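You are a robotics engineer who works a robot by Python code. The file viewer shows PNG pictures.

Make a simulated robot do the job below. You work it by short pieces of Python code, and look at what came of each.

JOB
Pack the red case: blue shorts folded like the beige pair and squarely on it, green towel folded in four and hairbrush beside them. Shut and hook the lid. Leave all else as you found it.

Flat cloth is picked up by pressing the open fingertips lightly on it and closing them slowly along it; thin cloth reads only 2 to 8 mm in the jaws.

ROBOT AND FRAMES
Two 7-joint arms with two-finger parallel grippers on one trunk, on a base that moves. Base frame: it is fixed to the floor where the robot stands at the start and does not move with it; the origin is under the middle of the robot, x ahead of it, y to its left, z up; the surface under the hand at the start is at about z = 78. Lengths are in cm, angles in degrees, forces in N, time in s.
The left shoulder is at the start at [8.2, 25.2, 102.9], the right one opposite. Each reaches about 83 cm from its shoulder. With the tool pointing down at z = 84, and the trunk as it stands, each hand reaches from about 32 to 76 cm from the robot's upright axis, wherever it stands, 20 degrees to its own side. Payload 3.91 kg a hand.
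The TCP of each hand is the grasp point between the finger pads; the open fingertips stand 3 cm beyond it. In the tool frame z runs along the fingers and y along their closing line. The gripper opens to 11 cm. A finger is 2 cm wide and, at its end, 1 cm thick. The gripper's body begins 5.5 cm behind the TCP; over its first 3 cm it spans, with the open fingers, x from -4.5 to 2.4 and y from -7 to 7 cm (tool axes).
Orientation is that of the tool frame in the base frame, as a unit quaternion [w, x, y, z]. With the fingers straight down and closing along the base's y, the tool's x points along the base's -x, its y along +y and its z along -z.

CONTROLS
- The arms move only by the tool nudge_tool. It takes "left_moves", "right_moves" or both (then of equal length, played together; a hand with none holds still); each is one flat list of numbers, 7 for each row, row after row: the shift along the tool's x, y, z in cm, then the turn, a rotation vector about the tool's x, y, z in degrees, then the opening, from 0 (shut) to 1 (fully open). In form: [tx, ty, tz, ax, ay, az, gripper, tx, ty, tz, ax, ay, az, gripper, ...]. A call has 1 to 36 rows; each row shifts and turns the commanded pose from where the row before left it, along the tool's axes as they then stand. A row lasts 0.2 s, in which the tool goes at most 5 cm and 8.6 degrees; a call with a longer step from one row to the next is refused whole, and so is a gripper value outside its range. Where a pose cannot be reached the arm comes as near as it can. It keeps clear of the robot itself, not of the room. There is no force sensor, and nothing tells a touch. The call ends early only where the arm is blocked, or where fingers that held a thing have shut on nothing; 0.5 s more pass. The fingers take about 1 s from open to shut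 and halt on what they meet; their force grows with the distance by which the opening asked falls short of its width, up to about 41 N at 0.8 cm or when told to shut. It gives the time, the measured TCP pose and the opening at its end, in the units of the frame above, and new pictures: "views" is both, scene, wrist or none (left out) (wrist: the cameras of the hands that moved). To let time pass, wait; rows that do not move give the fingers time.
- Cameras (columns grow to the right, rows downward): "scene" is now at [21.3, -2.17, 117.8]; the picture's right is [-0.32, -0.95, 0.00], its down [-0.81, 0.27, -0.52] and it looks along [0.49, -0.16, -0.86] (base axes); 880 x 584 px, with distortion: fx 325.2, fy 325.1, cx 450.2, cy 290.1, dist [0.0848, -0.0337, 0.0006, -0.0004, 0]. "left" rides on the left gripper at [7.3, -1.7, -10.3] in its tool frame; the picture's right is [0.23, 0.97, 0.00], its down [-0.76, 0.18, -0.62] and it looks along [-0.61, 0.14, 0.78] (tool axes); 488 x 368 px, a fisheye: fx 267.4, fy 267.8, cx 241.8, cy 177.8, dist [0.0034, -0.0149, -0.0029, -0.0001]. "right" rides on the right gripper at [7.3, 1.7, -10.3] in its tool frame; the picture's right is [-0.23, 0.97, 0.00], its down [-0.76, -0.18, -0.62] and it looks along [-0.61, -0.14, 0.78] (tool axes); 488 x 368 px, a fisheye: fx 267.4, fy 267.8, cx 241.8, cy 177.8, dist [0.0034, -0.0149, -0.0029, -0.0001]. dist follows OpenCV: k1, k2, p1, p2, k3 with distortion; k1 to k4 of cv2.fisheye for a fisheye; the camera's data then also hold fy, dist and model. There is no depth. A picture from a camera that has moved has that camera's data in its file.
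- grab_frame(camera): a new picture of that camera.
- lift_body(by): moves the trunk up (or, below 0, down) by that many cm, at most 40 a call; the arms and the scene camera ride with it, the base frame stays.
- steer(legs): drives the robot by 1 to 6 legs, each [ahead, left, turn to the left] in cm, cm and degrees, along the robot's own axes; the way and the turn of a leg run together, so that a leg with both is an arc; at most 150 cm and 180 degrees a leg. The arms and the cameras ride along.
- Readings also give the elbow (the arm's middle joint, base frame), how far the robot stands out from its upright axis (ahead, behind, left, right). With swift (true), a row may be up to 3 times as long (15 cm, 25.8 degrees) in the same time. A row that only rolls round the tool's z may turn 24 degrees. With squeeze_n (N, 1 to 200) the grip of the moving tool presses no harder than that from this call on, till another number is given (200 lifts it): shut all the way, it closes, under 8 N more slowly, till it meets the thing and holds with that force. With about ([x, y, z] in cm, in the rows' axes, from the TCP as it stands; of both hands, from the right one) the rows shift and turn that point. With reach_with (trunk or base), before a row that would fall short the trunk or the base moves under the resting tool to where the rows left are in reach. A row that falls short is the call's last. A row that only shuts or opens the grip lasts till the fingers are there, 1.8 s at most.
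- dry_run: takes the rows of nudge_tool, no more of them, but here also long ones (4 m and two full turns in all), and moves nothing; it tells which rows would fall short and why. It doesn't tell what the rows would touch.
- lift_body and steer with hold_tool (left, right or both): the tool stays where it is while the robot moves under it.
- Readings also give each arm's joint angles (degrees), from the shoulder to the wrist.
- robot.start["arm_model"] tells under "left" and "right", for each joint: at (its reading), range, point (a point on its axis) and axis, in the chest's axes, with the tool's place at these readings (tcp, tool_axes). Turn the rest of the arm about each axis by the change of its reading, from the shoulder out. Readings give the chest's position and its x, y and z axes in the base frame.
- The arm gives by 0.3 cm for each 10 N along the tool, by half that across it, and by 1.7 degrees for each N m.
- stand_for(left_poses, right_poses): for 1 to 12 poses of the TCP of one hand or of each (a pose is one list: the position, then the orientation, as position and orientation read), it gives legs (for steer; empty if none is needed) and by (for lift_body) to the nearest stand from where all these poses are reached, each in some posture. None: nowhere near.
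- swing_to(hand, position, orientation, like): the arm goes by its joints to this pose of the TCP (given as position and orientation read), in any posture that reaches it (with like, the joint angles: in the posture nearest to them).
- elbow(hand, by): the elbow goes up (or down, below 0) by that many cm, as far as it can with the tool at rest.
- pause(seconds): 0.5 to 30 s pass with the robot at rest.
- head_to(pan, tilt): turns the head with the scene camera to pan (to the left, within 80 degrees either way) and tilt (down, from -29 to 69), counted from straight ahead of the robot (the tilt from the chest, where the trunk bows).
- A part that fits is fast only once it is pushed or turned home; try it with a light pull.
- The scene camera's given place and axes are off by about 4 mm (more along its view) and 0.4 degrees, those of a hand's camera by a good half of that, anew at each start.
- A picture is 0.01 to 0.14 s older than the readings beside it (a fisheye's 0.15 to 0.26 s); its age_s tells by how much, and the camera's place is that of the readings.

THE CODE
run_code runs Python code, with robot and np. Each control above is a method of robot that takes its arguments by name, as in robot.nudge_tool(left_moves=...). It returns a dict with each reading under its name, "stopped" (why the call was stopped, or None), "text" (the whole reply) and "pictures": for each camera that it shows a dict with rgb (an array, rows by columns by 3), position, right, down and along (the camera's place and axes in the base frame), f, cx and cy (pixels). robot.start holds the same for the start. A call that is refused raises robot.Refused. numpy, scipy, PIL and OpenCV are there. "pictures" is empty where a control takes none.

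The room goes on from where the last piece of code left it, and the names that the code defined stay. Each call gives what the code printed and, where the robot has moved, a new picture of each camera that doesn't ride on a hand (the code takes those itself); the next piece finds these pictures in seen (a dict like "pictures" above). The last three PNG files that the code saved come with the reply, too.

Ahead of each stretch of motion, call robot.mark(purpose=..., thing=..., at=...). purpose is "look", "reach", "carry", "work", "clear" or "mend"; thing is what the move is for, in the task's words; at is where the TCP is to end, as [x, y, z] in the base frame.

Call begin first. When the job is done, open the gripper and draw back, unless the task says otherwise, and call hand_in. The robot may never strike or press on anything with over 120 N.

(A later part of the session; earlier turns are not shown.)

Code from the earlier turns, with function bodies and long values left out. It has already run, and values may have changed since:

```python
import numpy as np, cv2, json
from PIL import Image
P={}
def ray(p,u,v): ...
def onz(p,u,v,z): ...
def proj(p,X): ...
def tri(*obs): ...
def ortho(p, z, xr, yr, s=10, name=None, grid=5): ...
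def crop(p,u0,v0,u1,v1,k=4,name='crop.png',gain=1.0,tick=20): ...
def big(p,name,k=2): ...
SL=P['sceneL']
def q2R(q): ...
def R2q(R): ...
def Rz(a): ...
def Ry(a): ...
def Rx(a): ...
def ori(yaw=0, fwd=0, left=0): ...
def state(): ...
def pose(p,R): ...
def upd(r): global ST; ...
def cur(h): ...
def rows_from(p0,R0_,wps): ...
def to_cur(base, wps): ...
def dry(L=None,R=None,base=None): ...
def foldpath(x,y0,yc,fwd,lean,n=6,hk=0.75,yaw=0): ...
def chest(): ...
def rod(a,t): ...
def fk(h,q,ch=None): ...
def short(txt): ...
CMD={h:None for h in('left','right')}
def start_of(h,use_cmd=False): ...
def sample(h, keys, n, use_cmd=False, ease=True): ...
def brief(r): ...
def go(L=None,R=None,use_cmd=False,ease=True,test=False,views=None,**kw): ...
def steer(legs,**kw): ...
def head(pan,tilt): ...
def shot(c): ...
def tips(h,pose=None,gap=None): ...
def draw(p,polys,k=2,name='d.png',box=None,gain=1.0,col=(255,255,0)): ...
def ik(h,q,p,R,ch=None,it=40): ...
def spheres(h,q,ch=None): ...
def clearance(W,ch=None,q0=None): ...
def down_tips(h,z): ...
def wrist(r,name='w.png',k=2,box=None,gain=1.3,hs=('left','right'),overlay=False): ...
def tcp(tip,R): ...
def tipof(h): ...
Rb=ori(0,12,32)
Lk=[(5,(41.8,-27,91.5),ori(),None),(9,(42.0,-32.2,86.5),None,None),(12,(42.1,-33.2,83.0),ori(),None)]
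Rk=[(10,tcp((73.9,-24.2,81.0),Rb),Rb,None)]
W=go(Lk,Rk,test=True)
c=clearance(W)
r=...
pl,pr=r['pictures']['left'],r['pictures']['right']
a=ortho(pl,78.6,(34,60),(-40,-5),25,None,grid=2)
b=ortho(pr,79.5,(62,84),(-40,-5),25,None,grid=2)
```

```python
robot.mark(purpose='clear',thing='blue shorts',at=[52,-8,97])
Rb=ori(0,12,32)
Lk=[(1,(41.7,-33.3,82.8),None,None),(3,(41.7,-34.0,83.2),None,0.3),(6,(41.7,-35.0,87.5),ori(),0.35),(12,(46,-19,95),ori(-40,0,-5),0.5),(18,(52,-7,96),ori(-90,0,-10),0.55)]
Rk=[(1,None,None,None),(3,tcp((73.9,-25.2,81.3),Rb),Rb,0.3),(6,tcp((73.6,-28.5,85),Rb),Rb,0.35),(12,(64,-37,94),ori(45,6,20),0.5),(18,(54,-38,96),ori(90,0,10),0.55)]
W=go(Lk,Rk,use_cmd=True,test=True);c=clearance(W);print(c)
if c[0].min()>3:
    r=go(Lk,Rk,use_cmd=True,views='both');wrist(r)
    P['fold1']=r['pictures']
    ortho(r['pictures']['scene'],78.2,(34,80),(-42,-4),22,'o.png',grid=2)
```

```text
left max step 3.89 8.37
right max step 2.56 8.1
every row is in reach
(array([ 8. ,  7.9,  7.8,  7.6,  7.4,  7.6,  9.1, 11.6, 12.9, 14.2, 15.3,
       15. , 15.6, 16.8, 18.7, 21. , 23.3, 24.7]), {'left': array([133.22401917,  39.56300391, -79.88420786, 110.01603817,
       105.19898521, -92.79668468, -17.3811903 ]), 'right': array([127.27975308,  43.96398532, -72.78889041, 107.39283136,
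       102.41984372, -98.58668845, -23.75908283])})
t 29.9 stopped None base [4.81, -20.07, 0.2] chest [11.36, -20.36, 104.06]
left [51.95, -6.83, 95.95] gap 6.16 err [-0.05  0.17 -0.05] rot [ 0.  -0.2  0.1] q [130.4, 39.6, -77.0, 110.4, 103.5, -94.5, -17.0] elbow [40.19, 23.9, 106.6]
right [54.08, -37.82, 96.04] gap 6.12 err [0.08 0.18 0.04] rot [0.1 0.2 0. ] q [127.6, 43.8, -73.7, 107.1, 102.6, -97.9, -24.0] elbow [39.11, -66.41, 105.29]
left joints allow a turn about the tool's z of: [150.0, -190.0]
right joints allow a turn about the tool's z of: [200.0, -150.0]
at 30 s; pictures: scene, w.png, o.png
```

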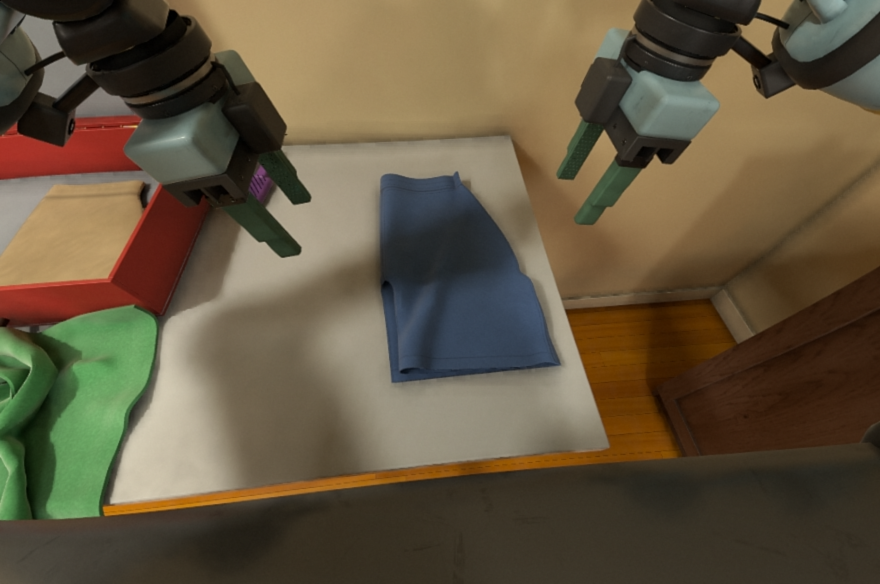

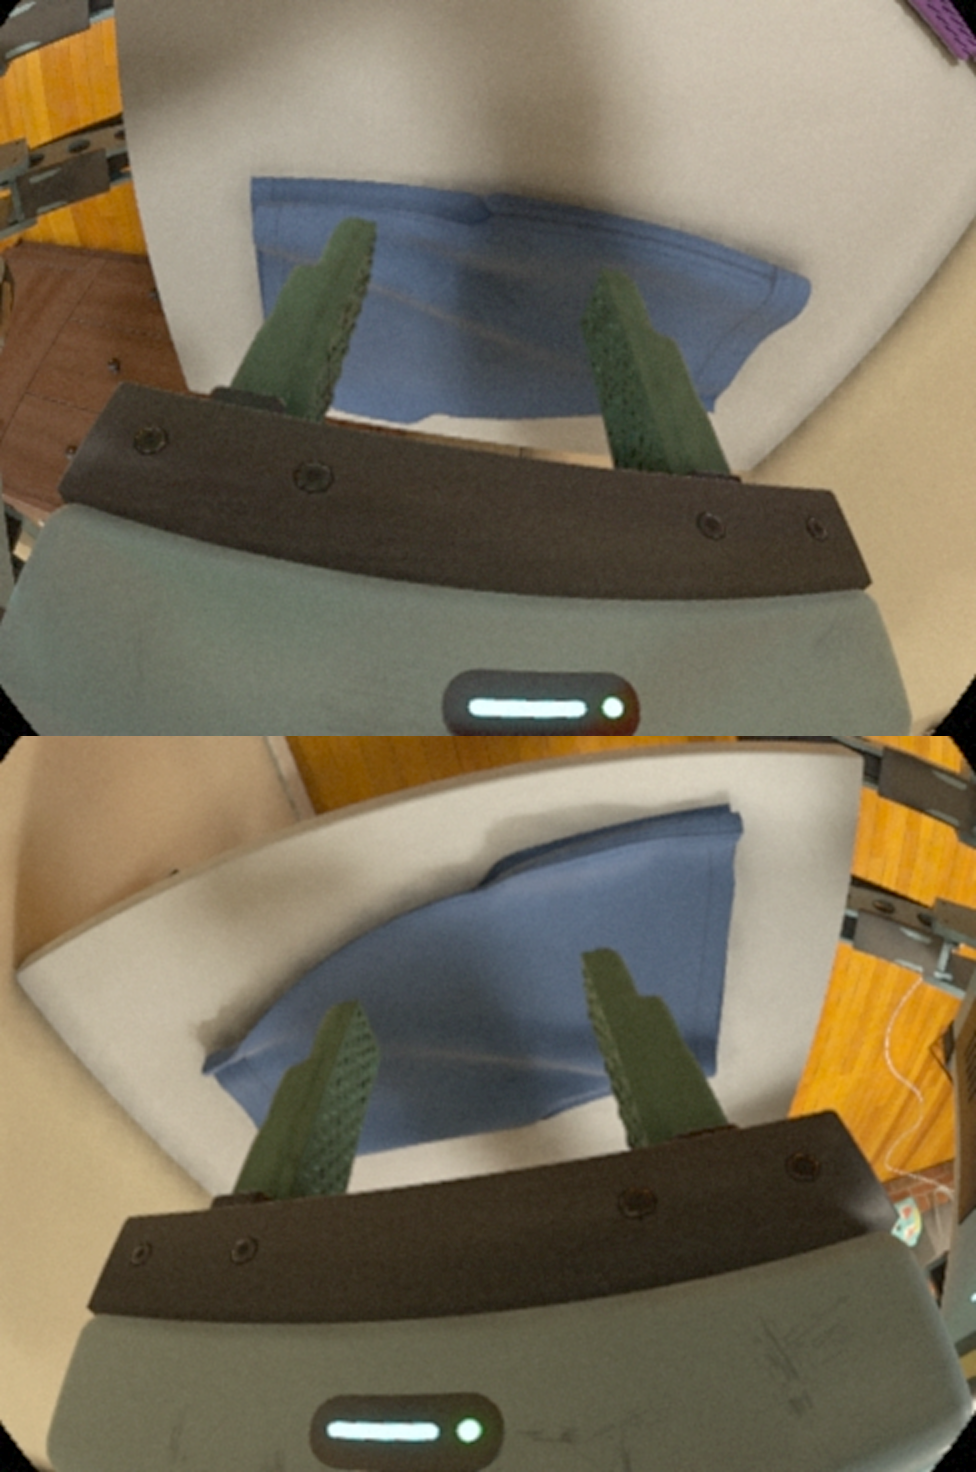

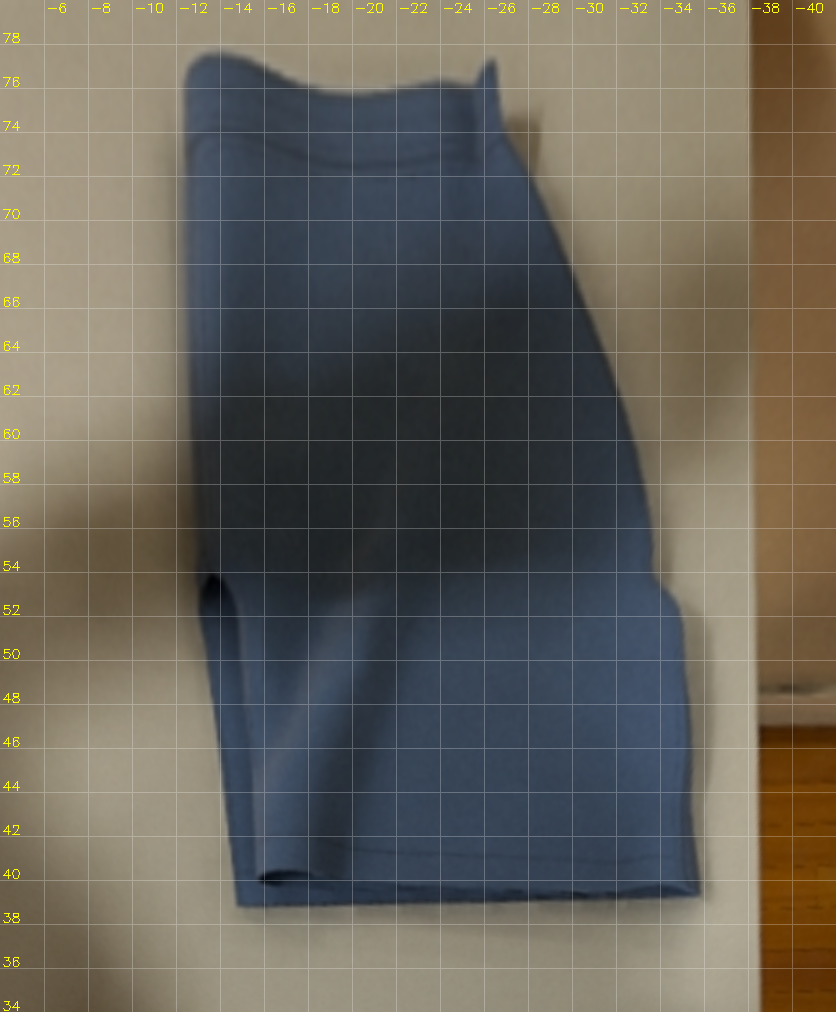

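```python
F=P['fold1']
a=ortho(F['left'],78.6,(34,80),(-42,-4),14,None,grid=2);b=ortho(F['right'],78.8,(34,80),(-42,-4),14,None,grid=2)
Image.fromarray(np.hstack([a,b])).save('o.png')
crop(F['scene'],360,160,580,390,5,'c1.png',1.8)
a=ortho(P['left'],79.3,(50,84),(14,46),16,None,grid=2);b=ortho(P['s1b'],79.3,(50,84),(14,46),16,None,grid=2);c=ortho(SL,79.3,(50,84),(14,46),16,None,grid=2)
Image.fromarray(np.hstack([a,b,c])).save('o2.png')
```

```text
at 30 s; pictures: o.png, c1.png, o2.png
```

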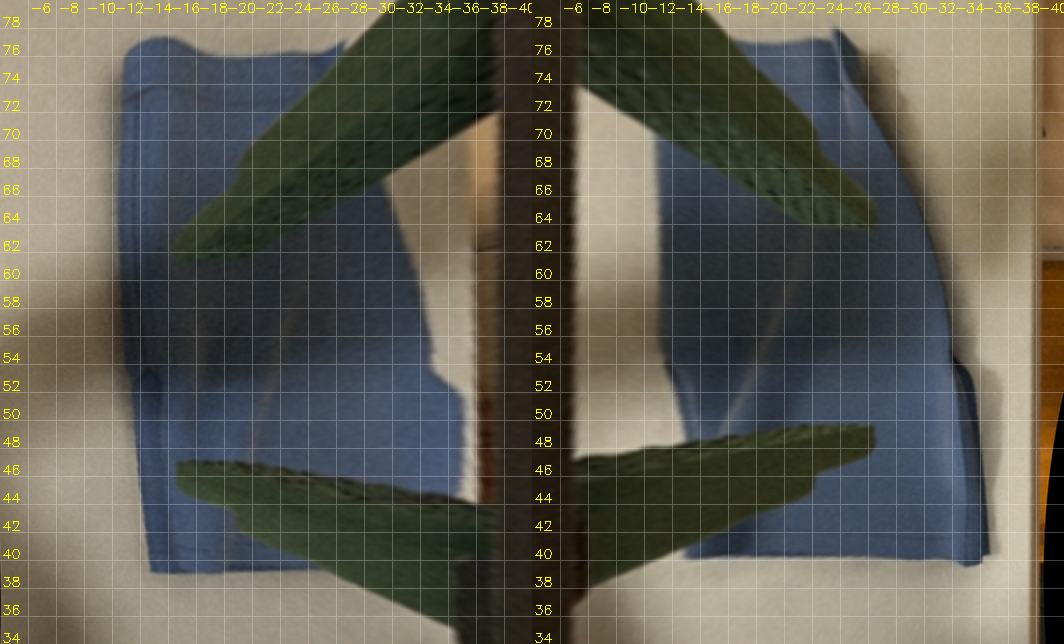

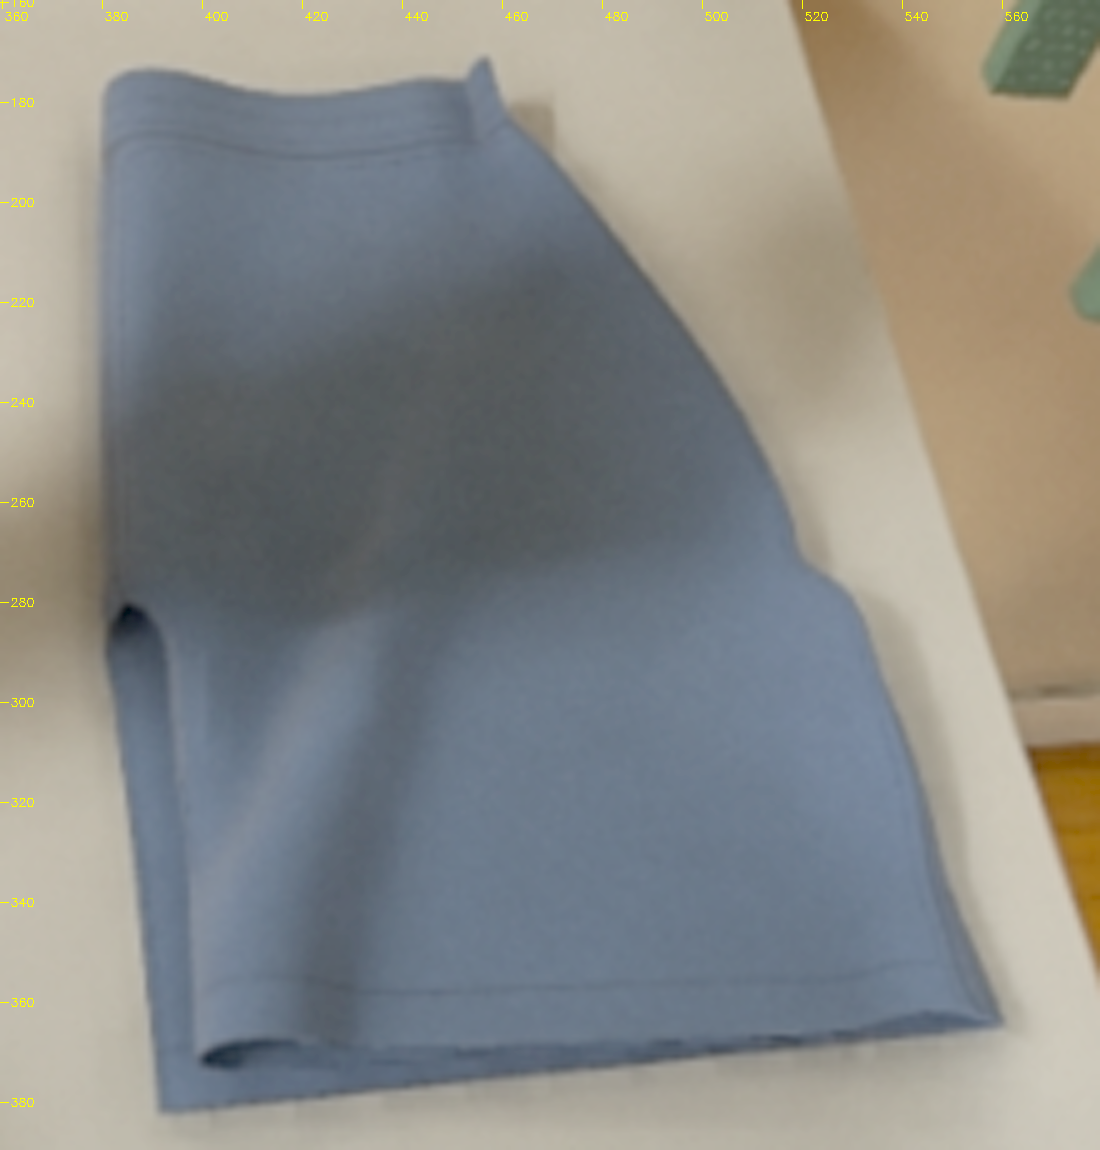

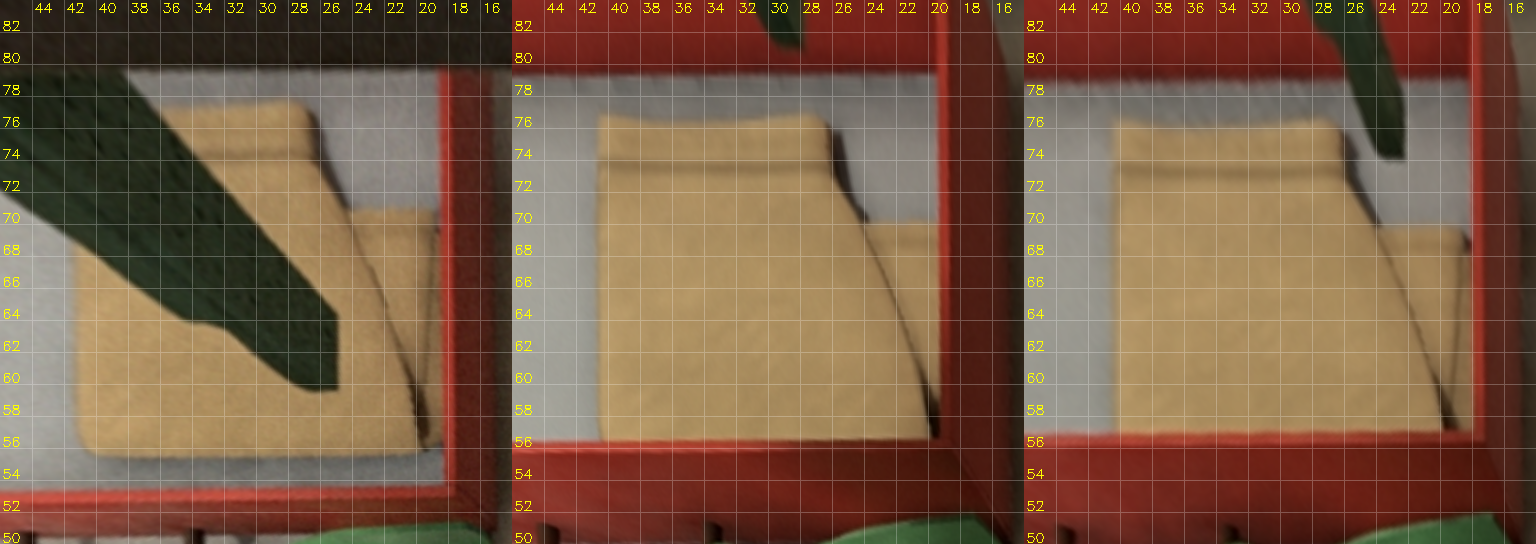

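```python
RL=ori(-90,0,-7);RR=ori(90,0,7)
robot.mark(purpose='reach',thing='blue shorts',at=[55,-16.2,81.5])
Lk=[(6,tcp((55,-15.8,83),RL),RL,0.55),(11,tcp((55,-16.6,78.5),RL),RL,None)]
Rk=[(6,tcp((56,-30.3,83),RR),RR,0.55),(11,tcp((56,-29.8,78.6),RR),RR,None)]
W=go(Lk,Rk,test=True);c=clearance(W);print(c)
if c[0].min()>3:
    r=go(Lk,Rk,views='both');wrist(r,k=2)
```

```text
left max step 3.11 0.5
right max step 2.87 0.53
every row is in reach
(array([23.5, 20.6, 16.8, 12.9,  9.7,  8.1,  7.7,  7.3,  7. ,  6.9,  6.8]), {'left': array([119.30784277,  22.94097151, -88.39223871,  99.08687121,
        87.29019585, -83.62975881, -14.19512285]), 'right': array([116.37870422,  31.59623471, -84.3354129 , 102.14344356,
        86.23318499, -86.3385795 , -19.77943578])})
t 33.0 stopped None base [4.81, -20.07, 0.2] chest [11.38, -20.33, 103.94]
left [54.95, -16.25, 81.62] gap 5.85 err [-0.05 -0.02  0.14] rot [-0.1  0.   0.1] q [119.3, 23.1, -87.9, 99.3, 87.3, -83.9, -14.0] elbow [44.6, 15.2, 100.2]
right [55.98, -30.2, 81.74] gap 6.08 err [-0.02 -0.03  0.16] rot [-0.3 -0.4 -0. ] q [116.2, 31.6, -83.6, 102.5, 85.8, -87.1, -19.5] elbow [42.8, -60.41, 98.98]
left joints allow a turn about the tool's z of: [150.0, -190.0]
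right joints allow a turn about the tool's z of: [190.0, -150.0]
at 33 s; pictures: scene, w.png
```

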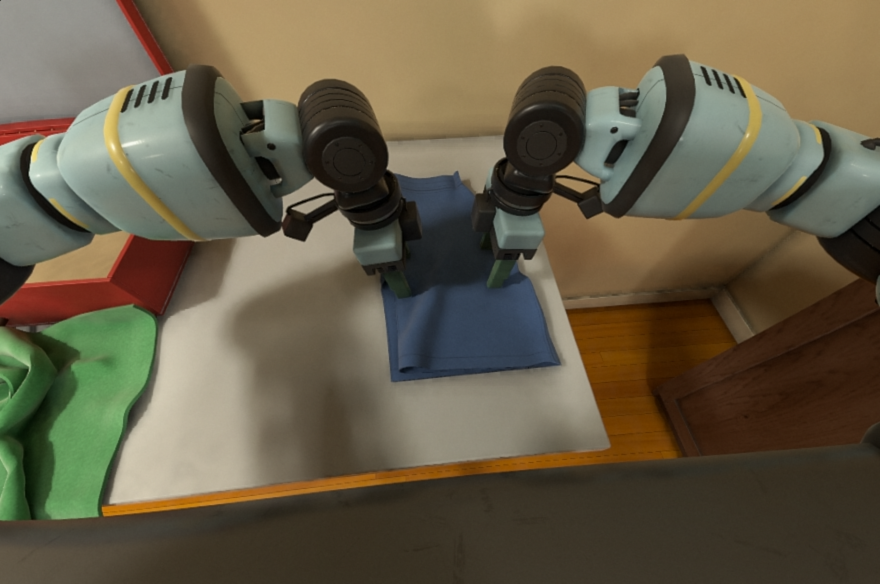

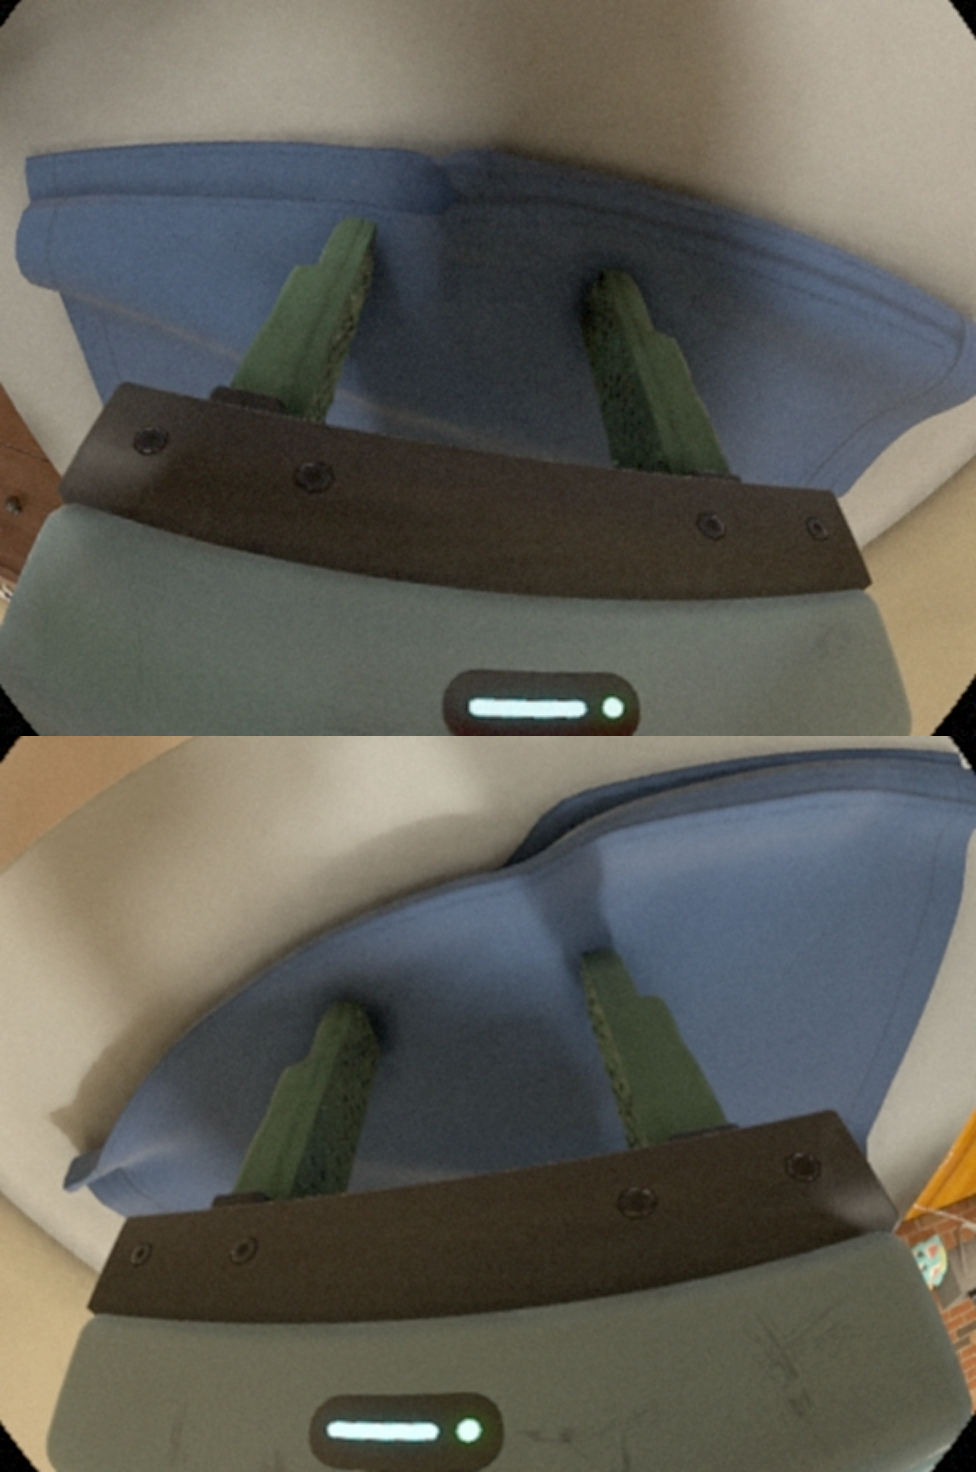

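```python
robot.mark(purpose='work',thing='blue shorts',at=[55,-16.2,81.4])
pl,pr=CMD['left'][0],CMD['right'][0]
r=go([(1,pl-[0,0,.12],None,0.48),(6,None,None,0)],[(1,pr-[0,0,.12],None,0.48),(6,None,None,0)],use_cmd=True,ease=False,views='both')
wrist(r,k=2,gain=1.6)
crop(r['pictures']['scene'],340,160,580,390,5,'c1.png',1.8)
```

```text
t 35.5 stopped None base [4.81, -20.06, 0.2] chest [11.34, -20.31, 103.94]
left [54.96, -16.28, 81.72] gap 0.8 err [-0.04 -0.05  0.36] rot [-0.2 -0.2  0. ] q [119.4, 23.0, -87.8, 99.4, 87.1, -83.9, -13.9] elbow [44.7, 15.2, 100.2]
right [55.96, -30.11, 81.82] gap 0.84 err [-0.04  0.06  0.36] rot [-0.  -0.3  0.1] q [116.1, 31.6, -83.4, 102.4, 85.9, -87.1, -19.7] elbow [42.81, -60.29, 98.91]
left joints allow a turn about the tool's z of: [150.0, -190.0]
right joints allow a turn about the tool's z of: [190.0, -150.0]
at 36 s; pictures: scene, w.png, c1.png
```

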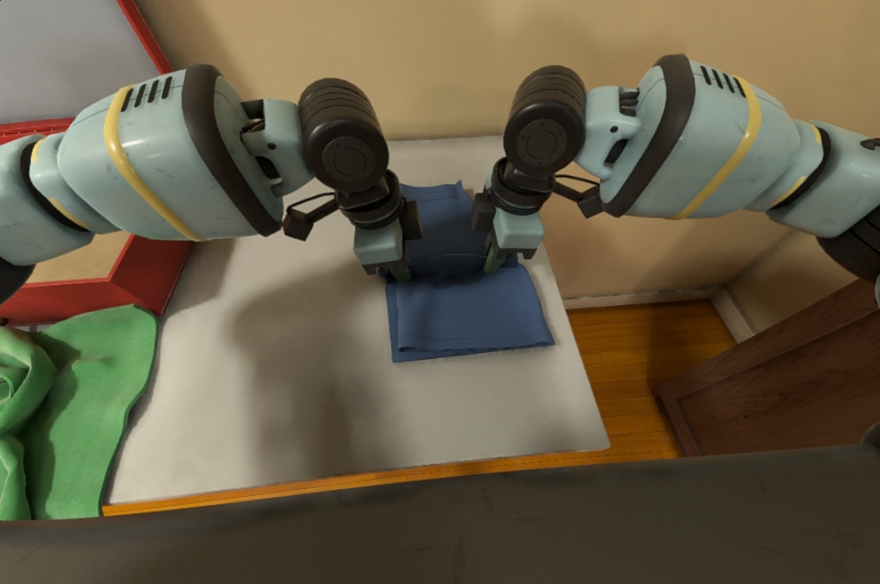

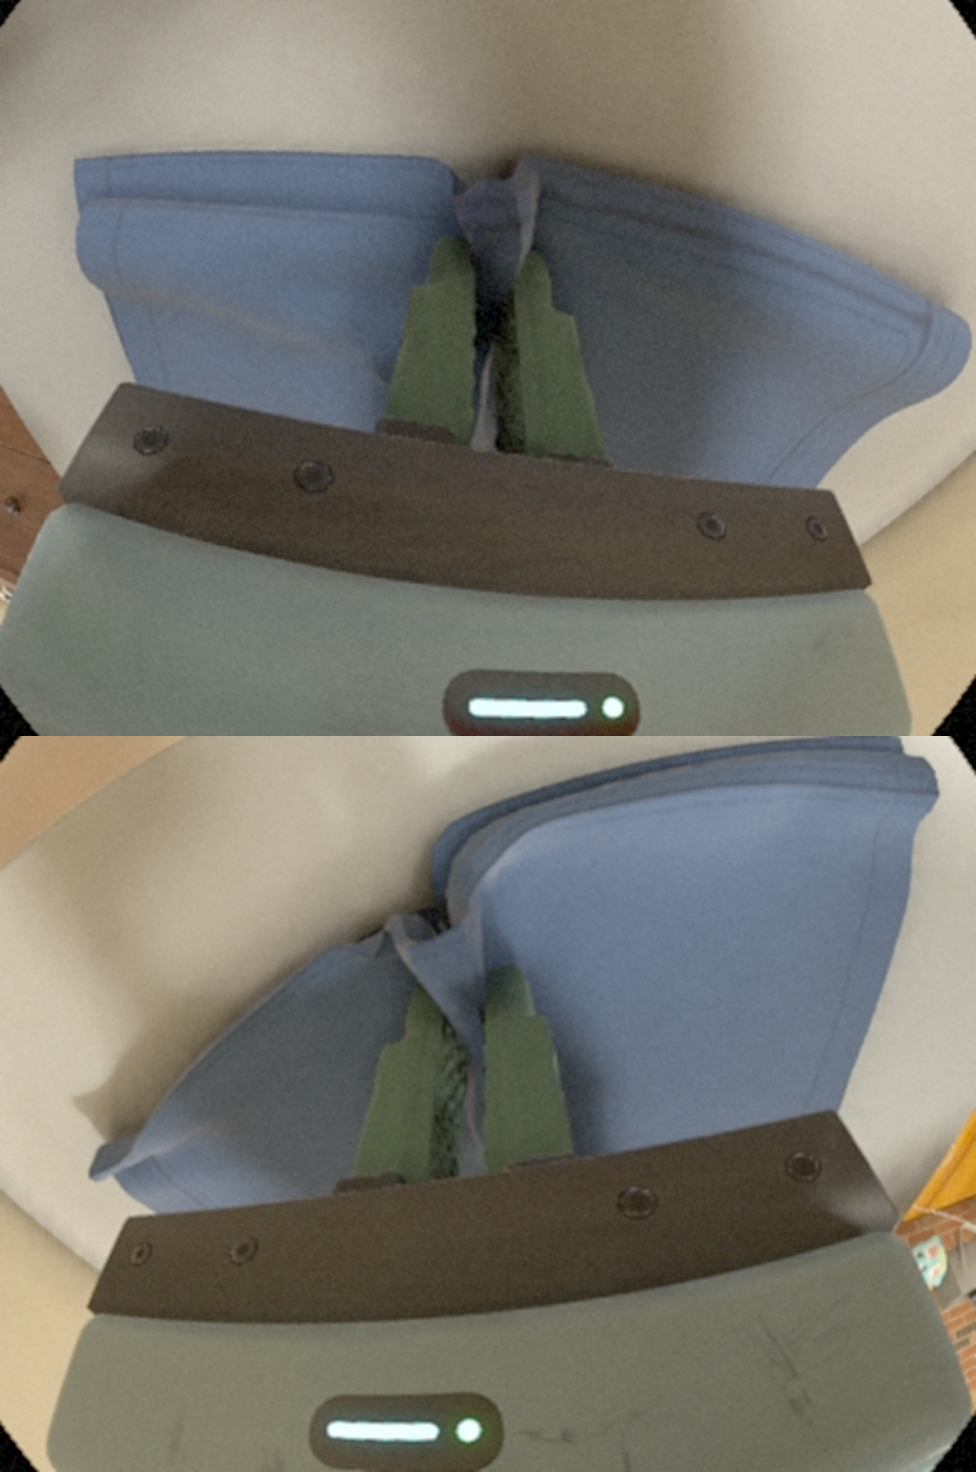

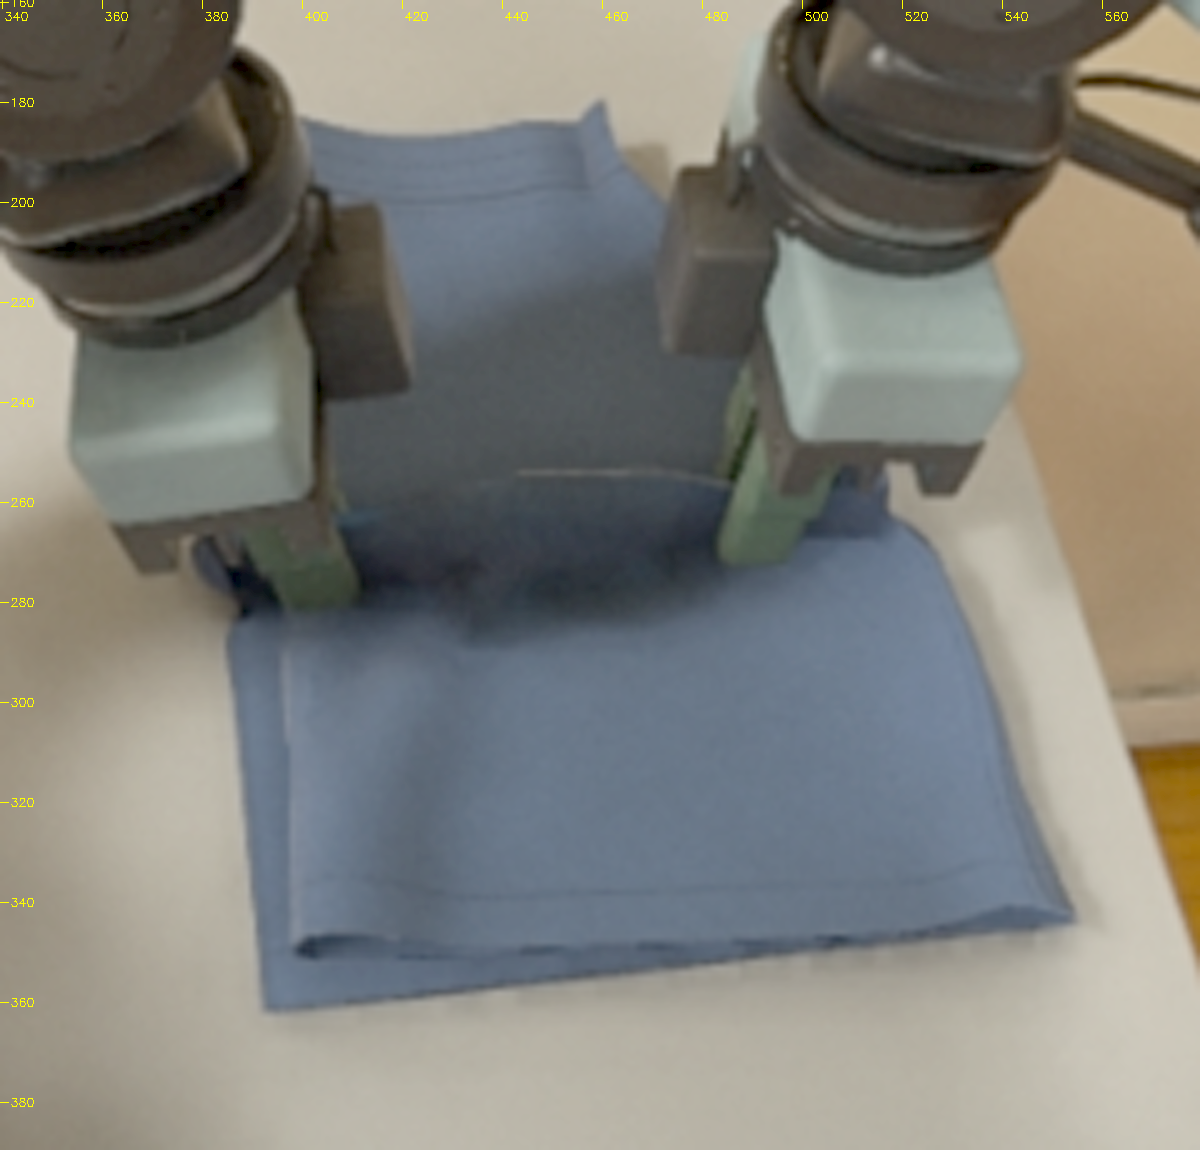

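```python
def RLR(fwd,lean=7): return ori(-90,fwd,-lean),ori(90,fwd,lean)
def two(keys,yL,yR,dx=0.75,dz=0.1,lean=7):
    Lk=[];Rk=[]
    for t,x,dy,z,fwd,g in keys:
        a,b=RLR(fwd,lean)
        Lk.append((t,tcp((x,yL+dy,z),a),a,g));Rk.append((t,tcp((x+dx,yR+dy,z+dz),b),b,g))
    return Lk,Rk
Lk,Rk=two([(5,55.2,0,84,2,None),(12,59,0,99,14,None),(18,65,0,108,25,None)],-16.55,-29.85)
W=go(Lk,Rk,use_cmd=True,test=True);c=clearance(W);print(c)
robot.mark(purpose='carry',thing='blue shorts',at=[63.7,-16.2,110.7])
r=go(Lk,Rk,use_cmd=True,views='both');wrist(r,k=2,gain=1.6)
```

```text
left max step 2.45 1.83
right max step 2.45 1.83
every row is in reach
(array([6.8, 6.8, 6.9, 6.9, 6.9, 6.8, 6.8, 6.8, 6.7, 6.7, 6.6, 6.6, 6.5,
       6.5, 6.4, 6.4, 6.3, 6.2]), {'left': array([146.12151011,  15.92587515, -77.25830018,  79.46313266,
        87.70027024, -95.37282185, -24.09839183]), 'right': array([143.12893098,  23.666531  , -73.15409603,  83.33945326,
        85.85874419, -98.15230634, -28.29764949])})
t 39.7 stopped None base [4.81, -20.06, 0.2] chest [11.42, -20.35, 103.96]
left [63.77, -16.18, 110.71] gap 0.76 err [0.04 0.04 0.01] rot [-0.3  0.3 -0.1] q [145.7, 16.1, -76.7, 79.6, 87.6, -95.7, -24.2] elbow [43.18, 11.41, 115.5]
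right [64.39, -30.09, 110.79] gap 0.76 err [-0.09  0.09 -0.01] rot [-0.4 -0.1 -0. ] q [143.6, 23.5, -73.7, 83.6, 86.0, -98.1, -28.0] elbow [42.7, -56.11, 114.1]
left joints allow a turn about the tool's z of: [140.0, -200.0]
right joints allow a turn about the tool's z of: [200.0, -140.0]
at 40 s; pictures: scene, w.png
```

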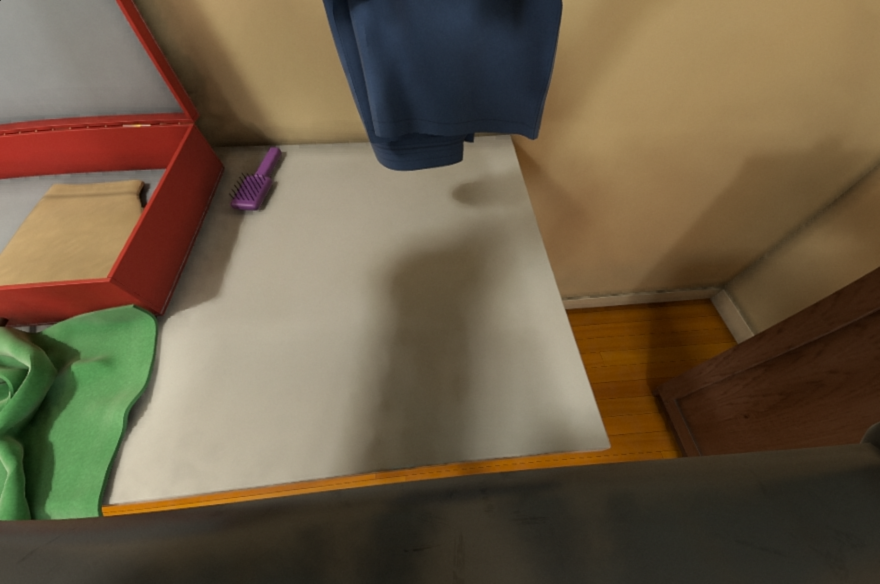

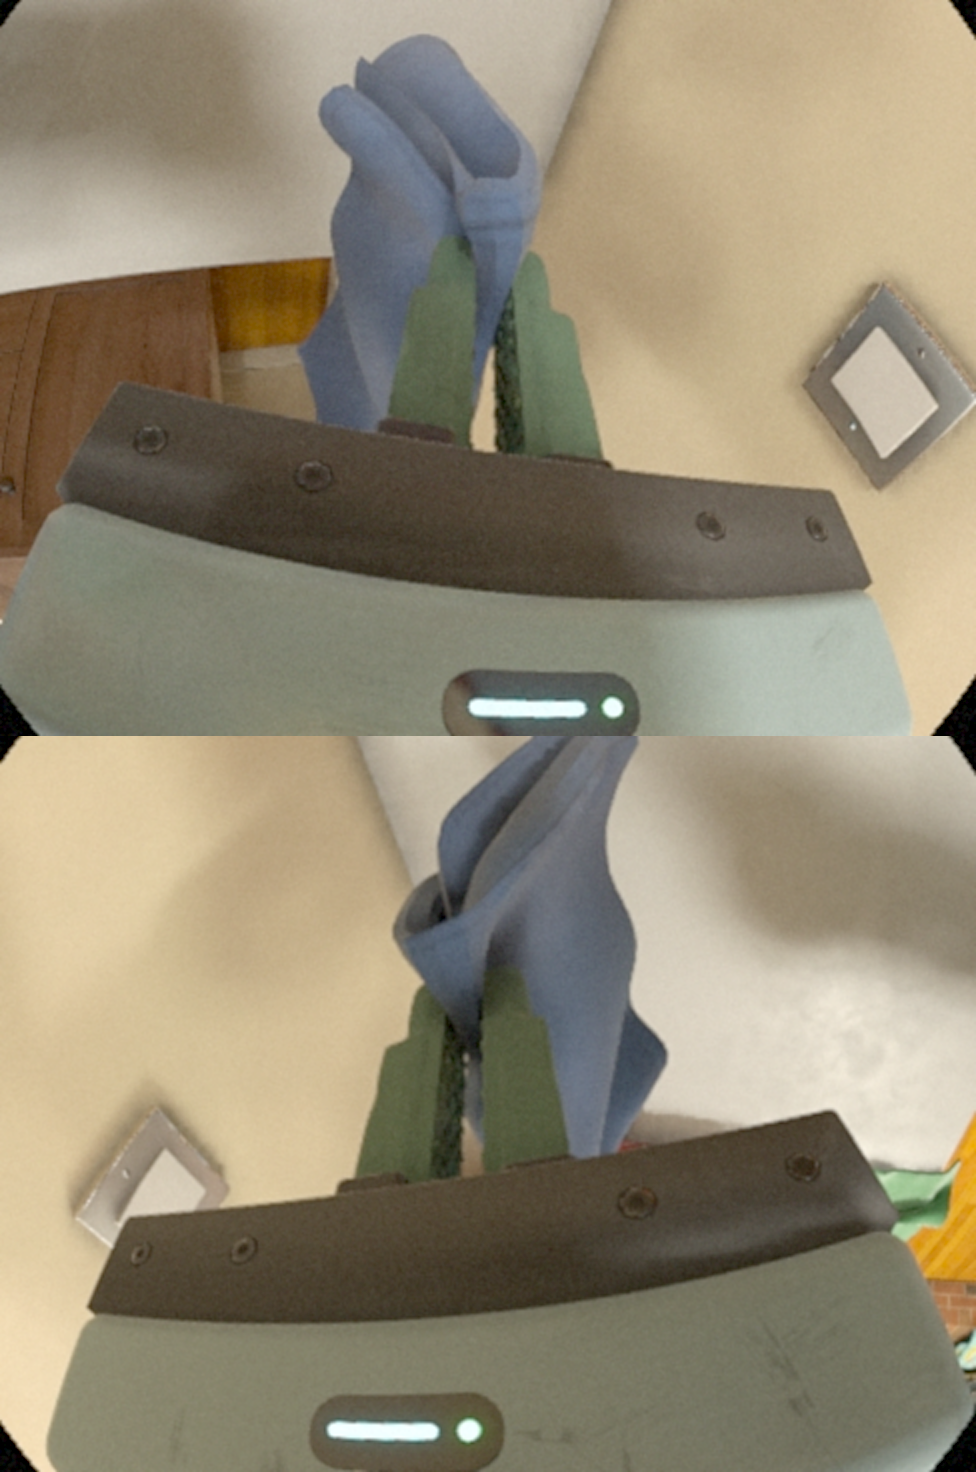

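```python
robot.mark(purpose='carry',thing='blue shorts',at=[63.7,36.7,110.7])
r=steer([[0,52.8,0]])
P['case1']=r['pictures']['scene']
big(P['case1'],'a.png',1.6)
P['case1L']=shot('left');P['case1R']=shot('right')
wrist(None,k=2,gain=1.3)
ortho(P['case1'],79.3,(48,84),(12,64),18,'o.png',grid=2)
```

```text
t 45.1 stopped None base [5.32, 32.23, -1.5] chest [12.11, 32.05, 103.96]
left [64.59, 34.63, 110.64] gap 0.76 q [145.7, 16.1, -76.7, 79.6, 87.6, -95.6, -24.2] elbow [44.92, 62.68, 115.51]
right [64.78, 20.74, 110.78] gap 0.76 q [143.6, 23.5, -73.7, 83.6, 86.0, -98.1, -28.0] elbow [42.27, -4.71, 114.11]
at 46 s; pictures: scene, a.png, w.png, o.png
```

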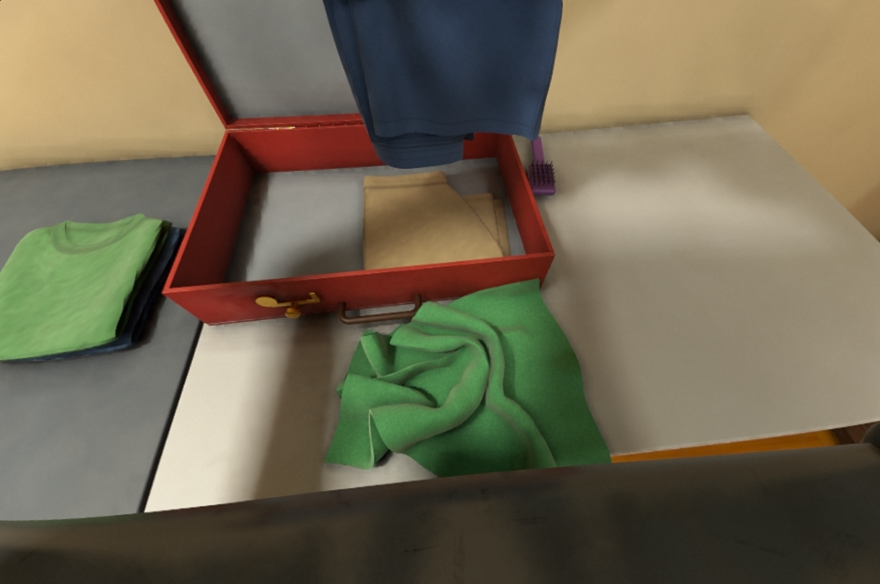

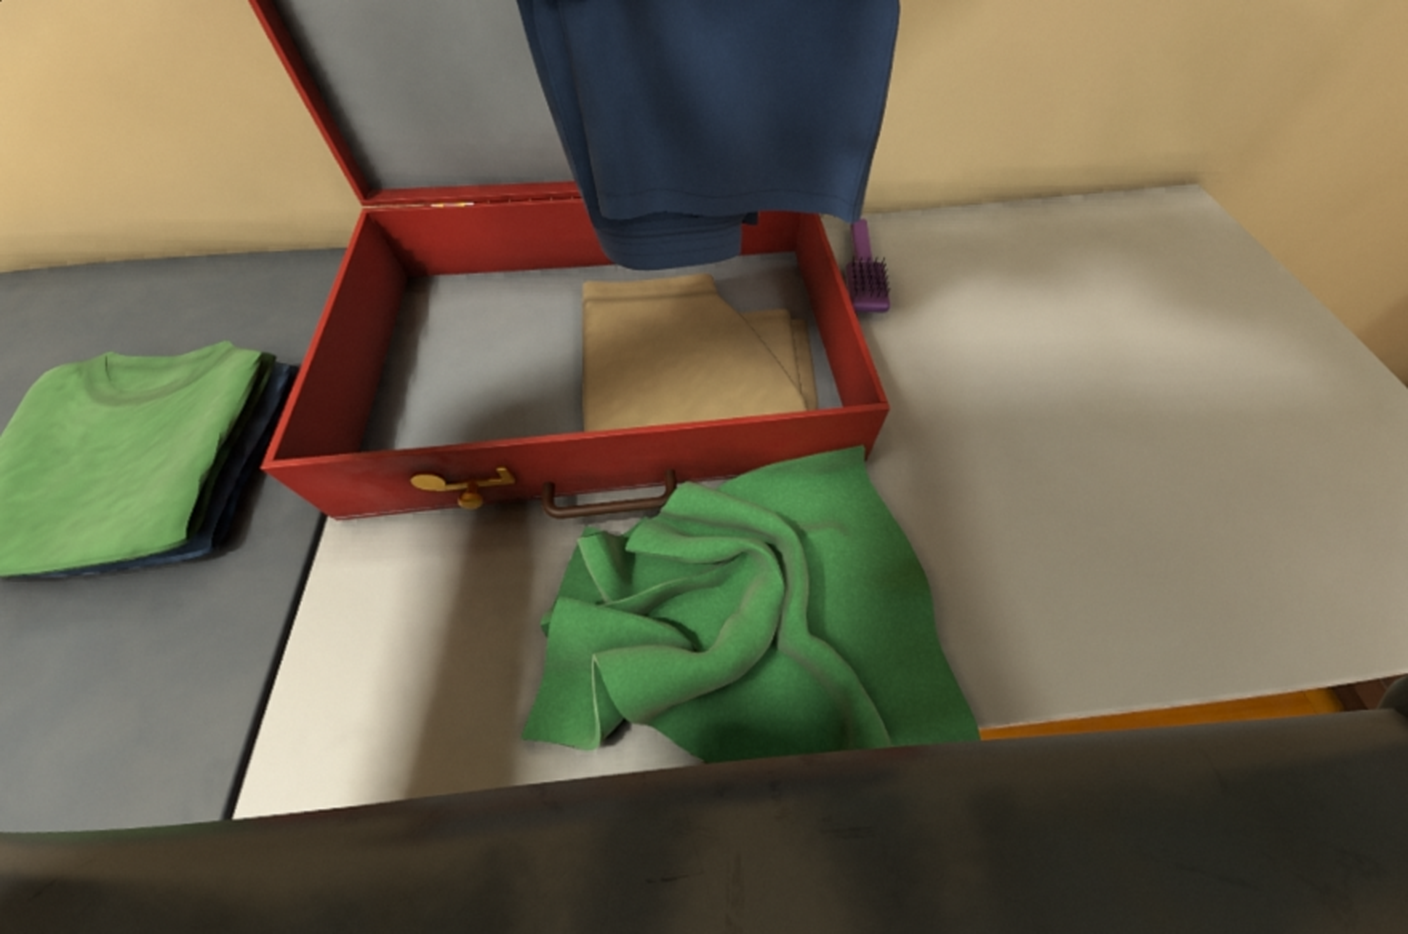

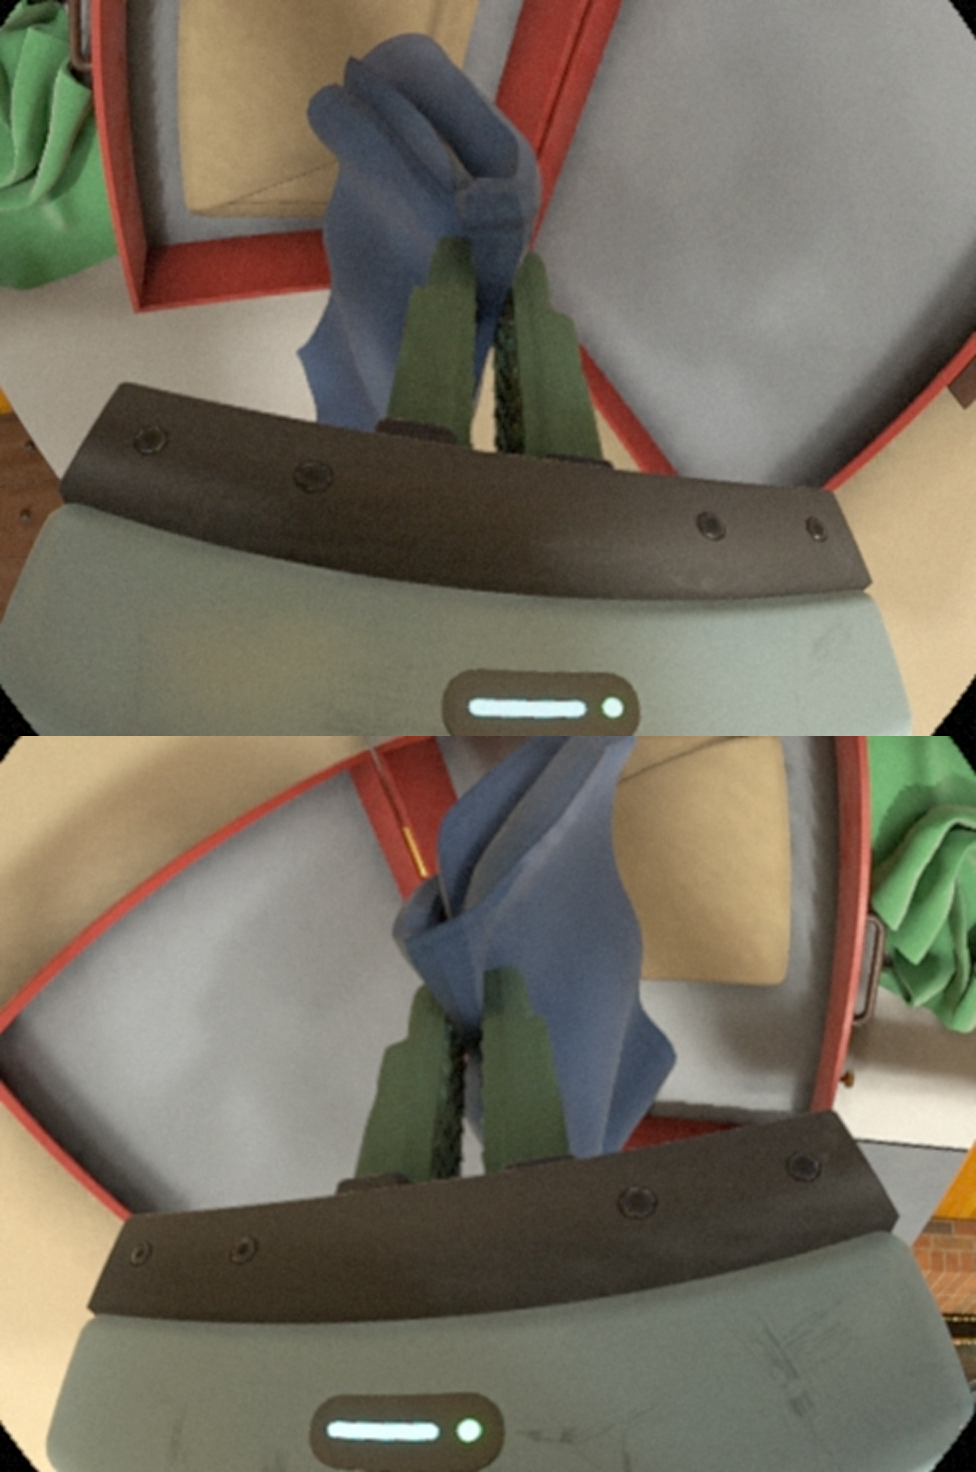

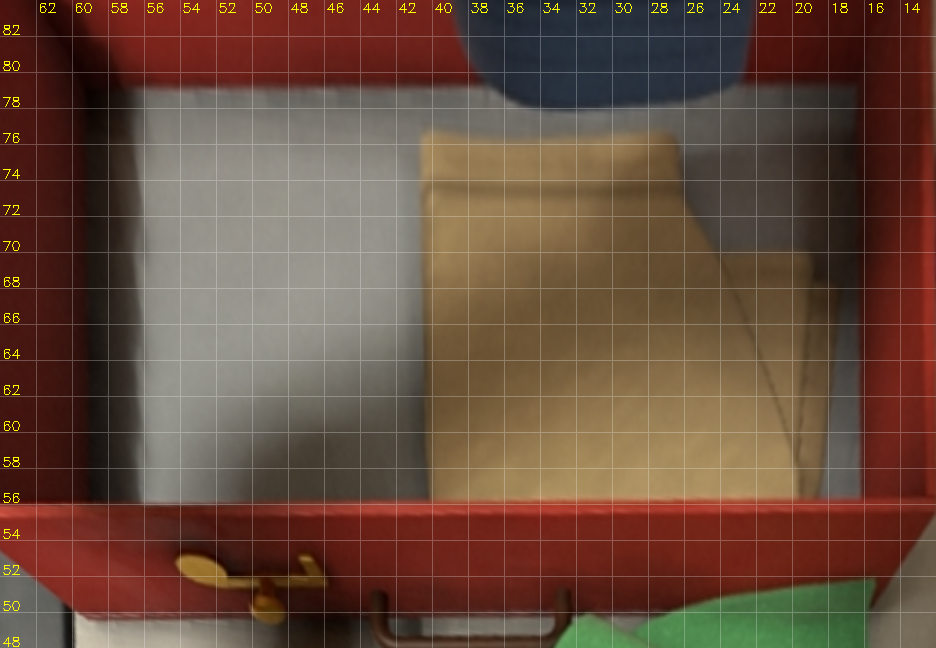

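```python
C1=P['case1'];C0=P['s1b'];CL=P['case1L'];CR=P['case1R']
Image.fromarray(np.vstack([crop(C1,340,110,580,280,5,None,1.3),crop(C0,120,160,360,260,5,None,1.3)])).save('c1.png')
a=ortho(CL,79.5,(48,84),(12,46),18,None,grid=2);b=ortho(CR,79.5,(48,84),(12,46),18,None,grid=2)
Image.fromarray(np.hstack([a,b])).save('o.png')
print(tipof('left'),tipof('right'))
print('hem outer',tri((C1,537,138),(CL,149,176)))
print('hem inner',tri((C1,373,138),(CR,337,160),(CL,155,52)))
```

```text
[ 65.83384027  34.24272427 107.93761607] [ 66.05752004  21.00679654 108.07874804]
hem outer (array([62.83, 16.27, 93.71]), [0.12, 0.12])
hem inner (array([62.97, 34.83, 95.25]), [1.0, 0.64, 0.86])
at 46 s; pictures: c1.png, o.png
```

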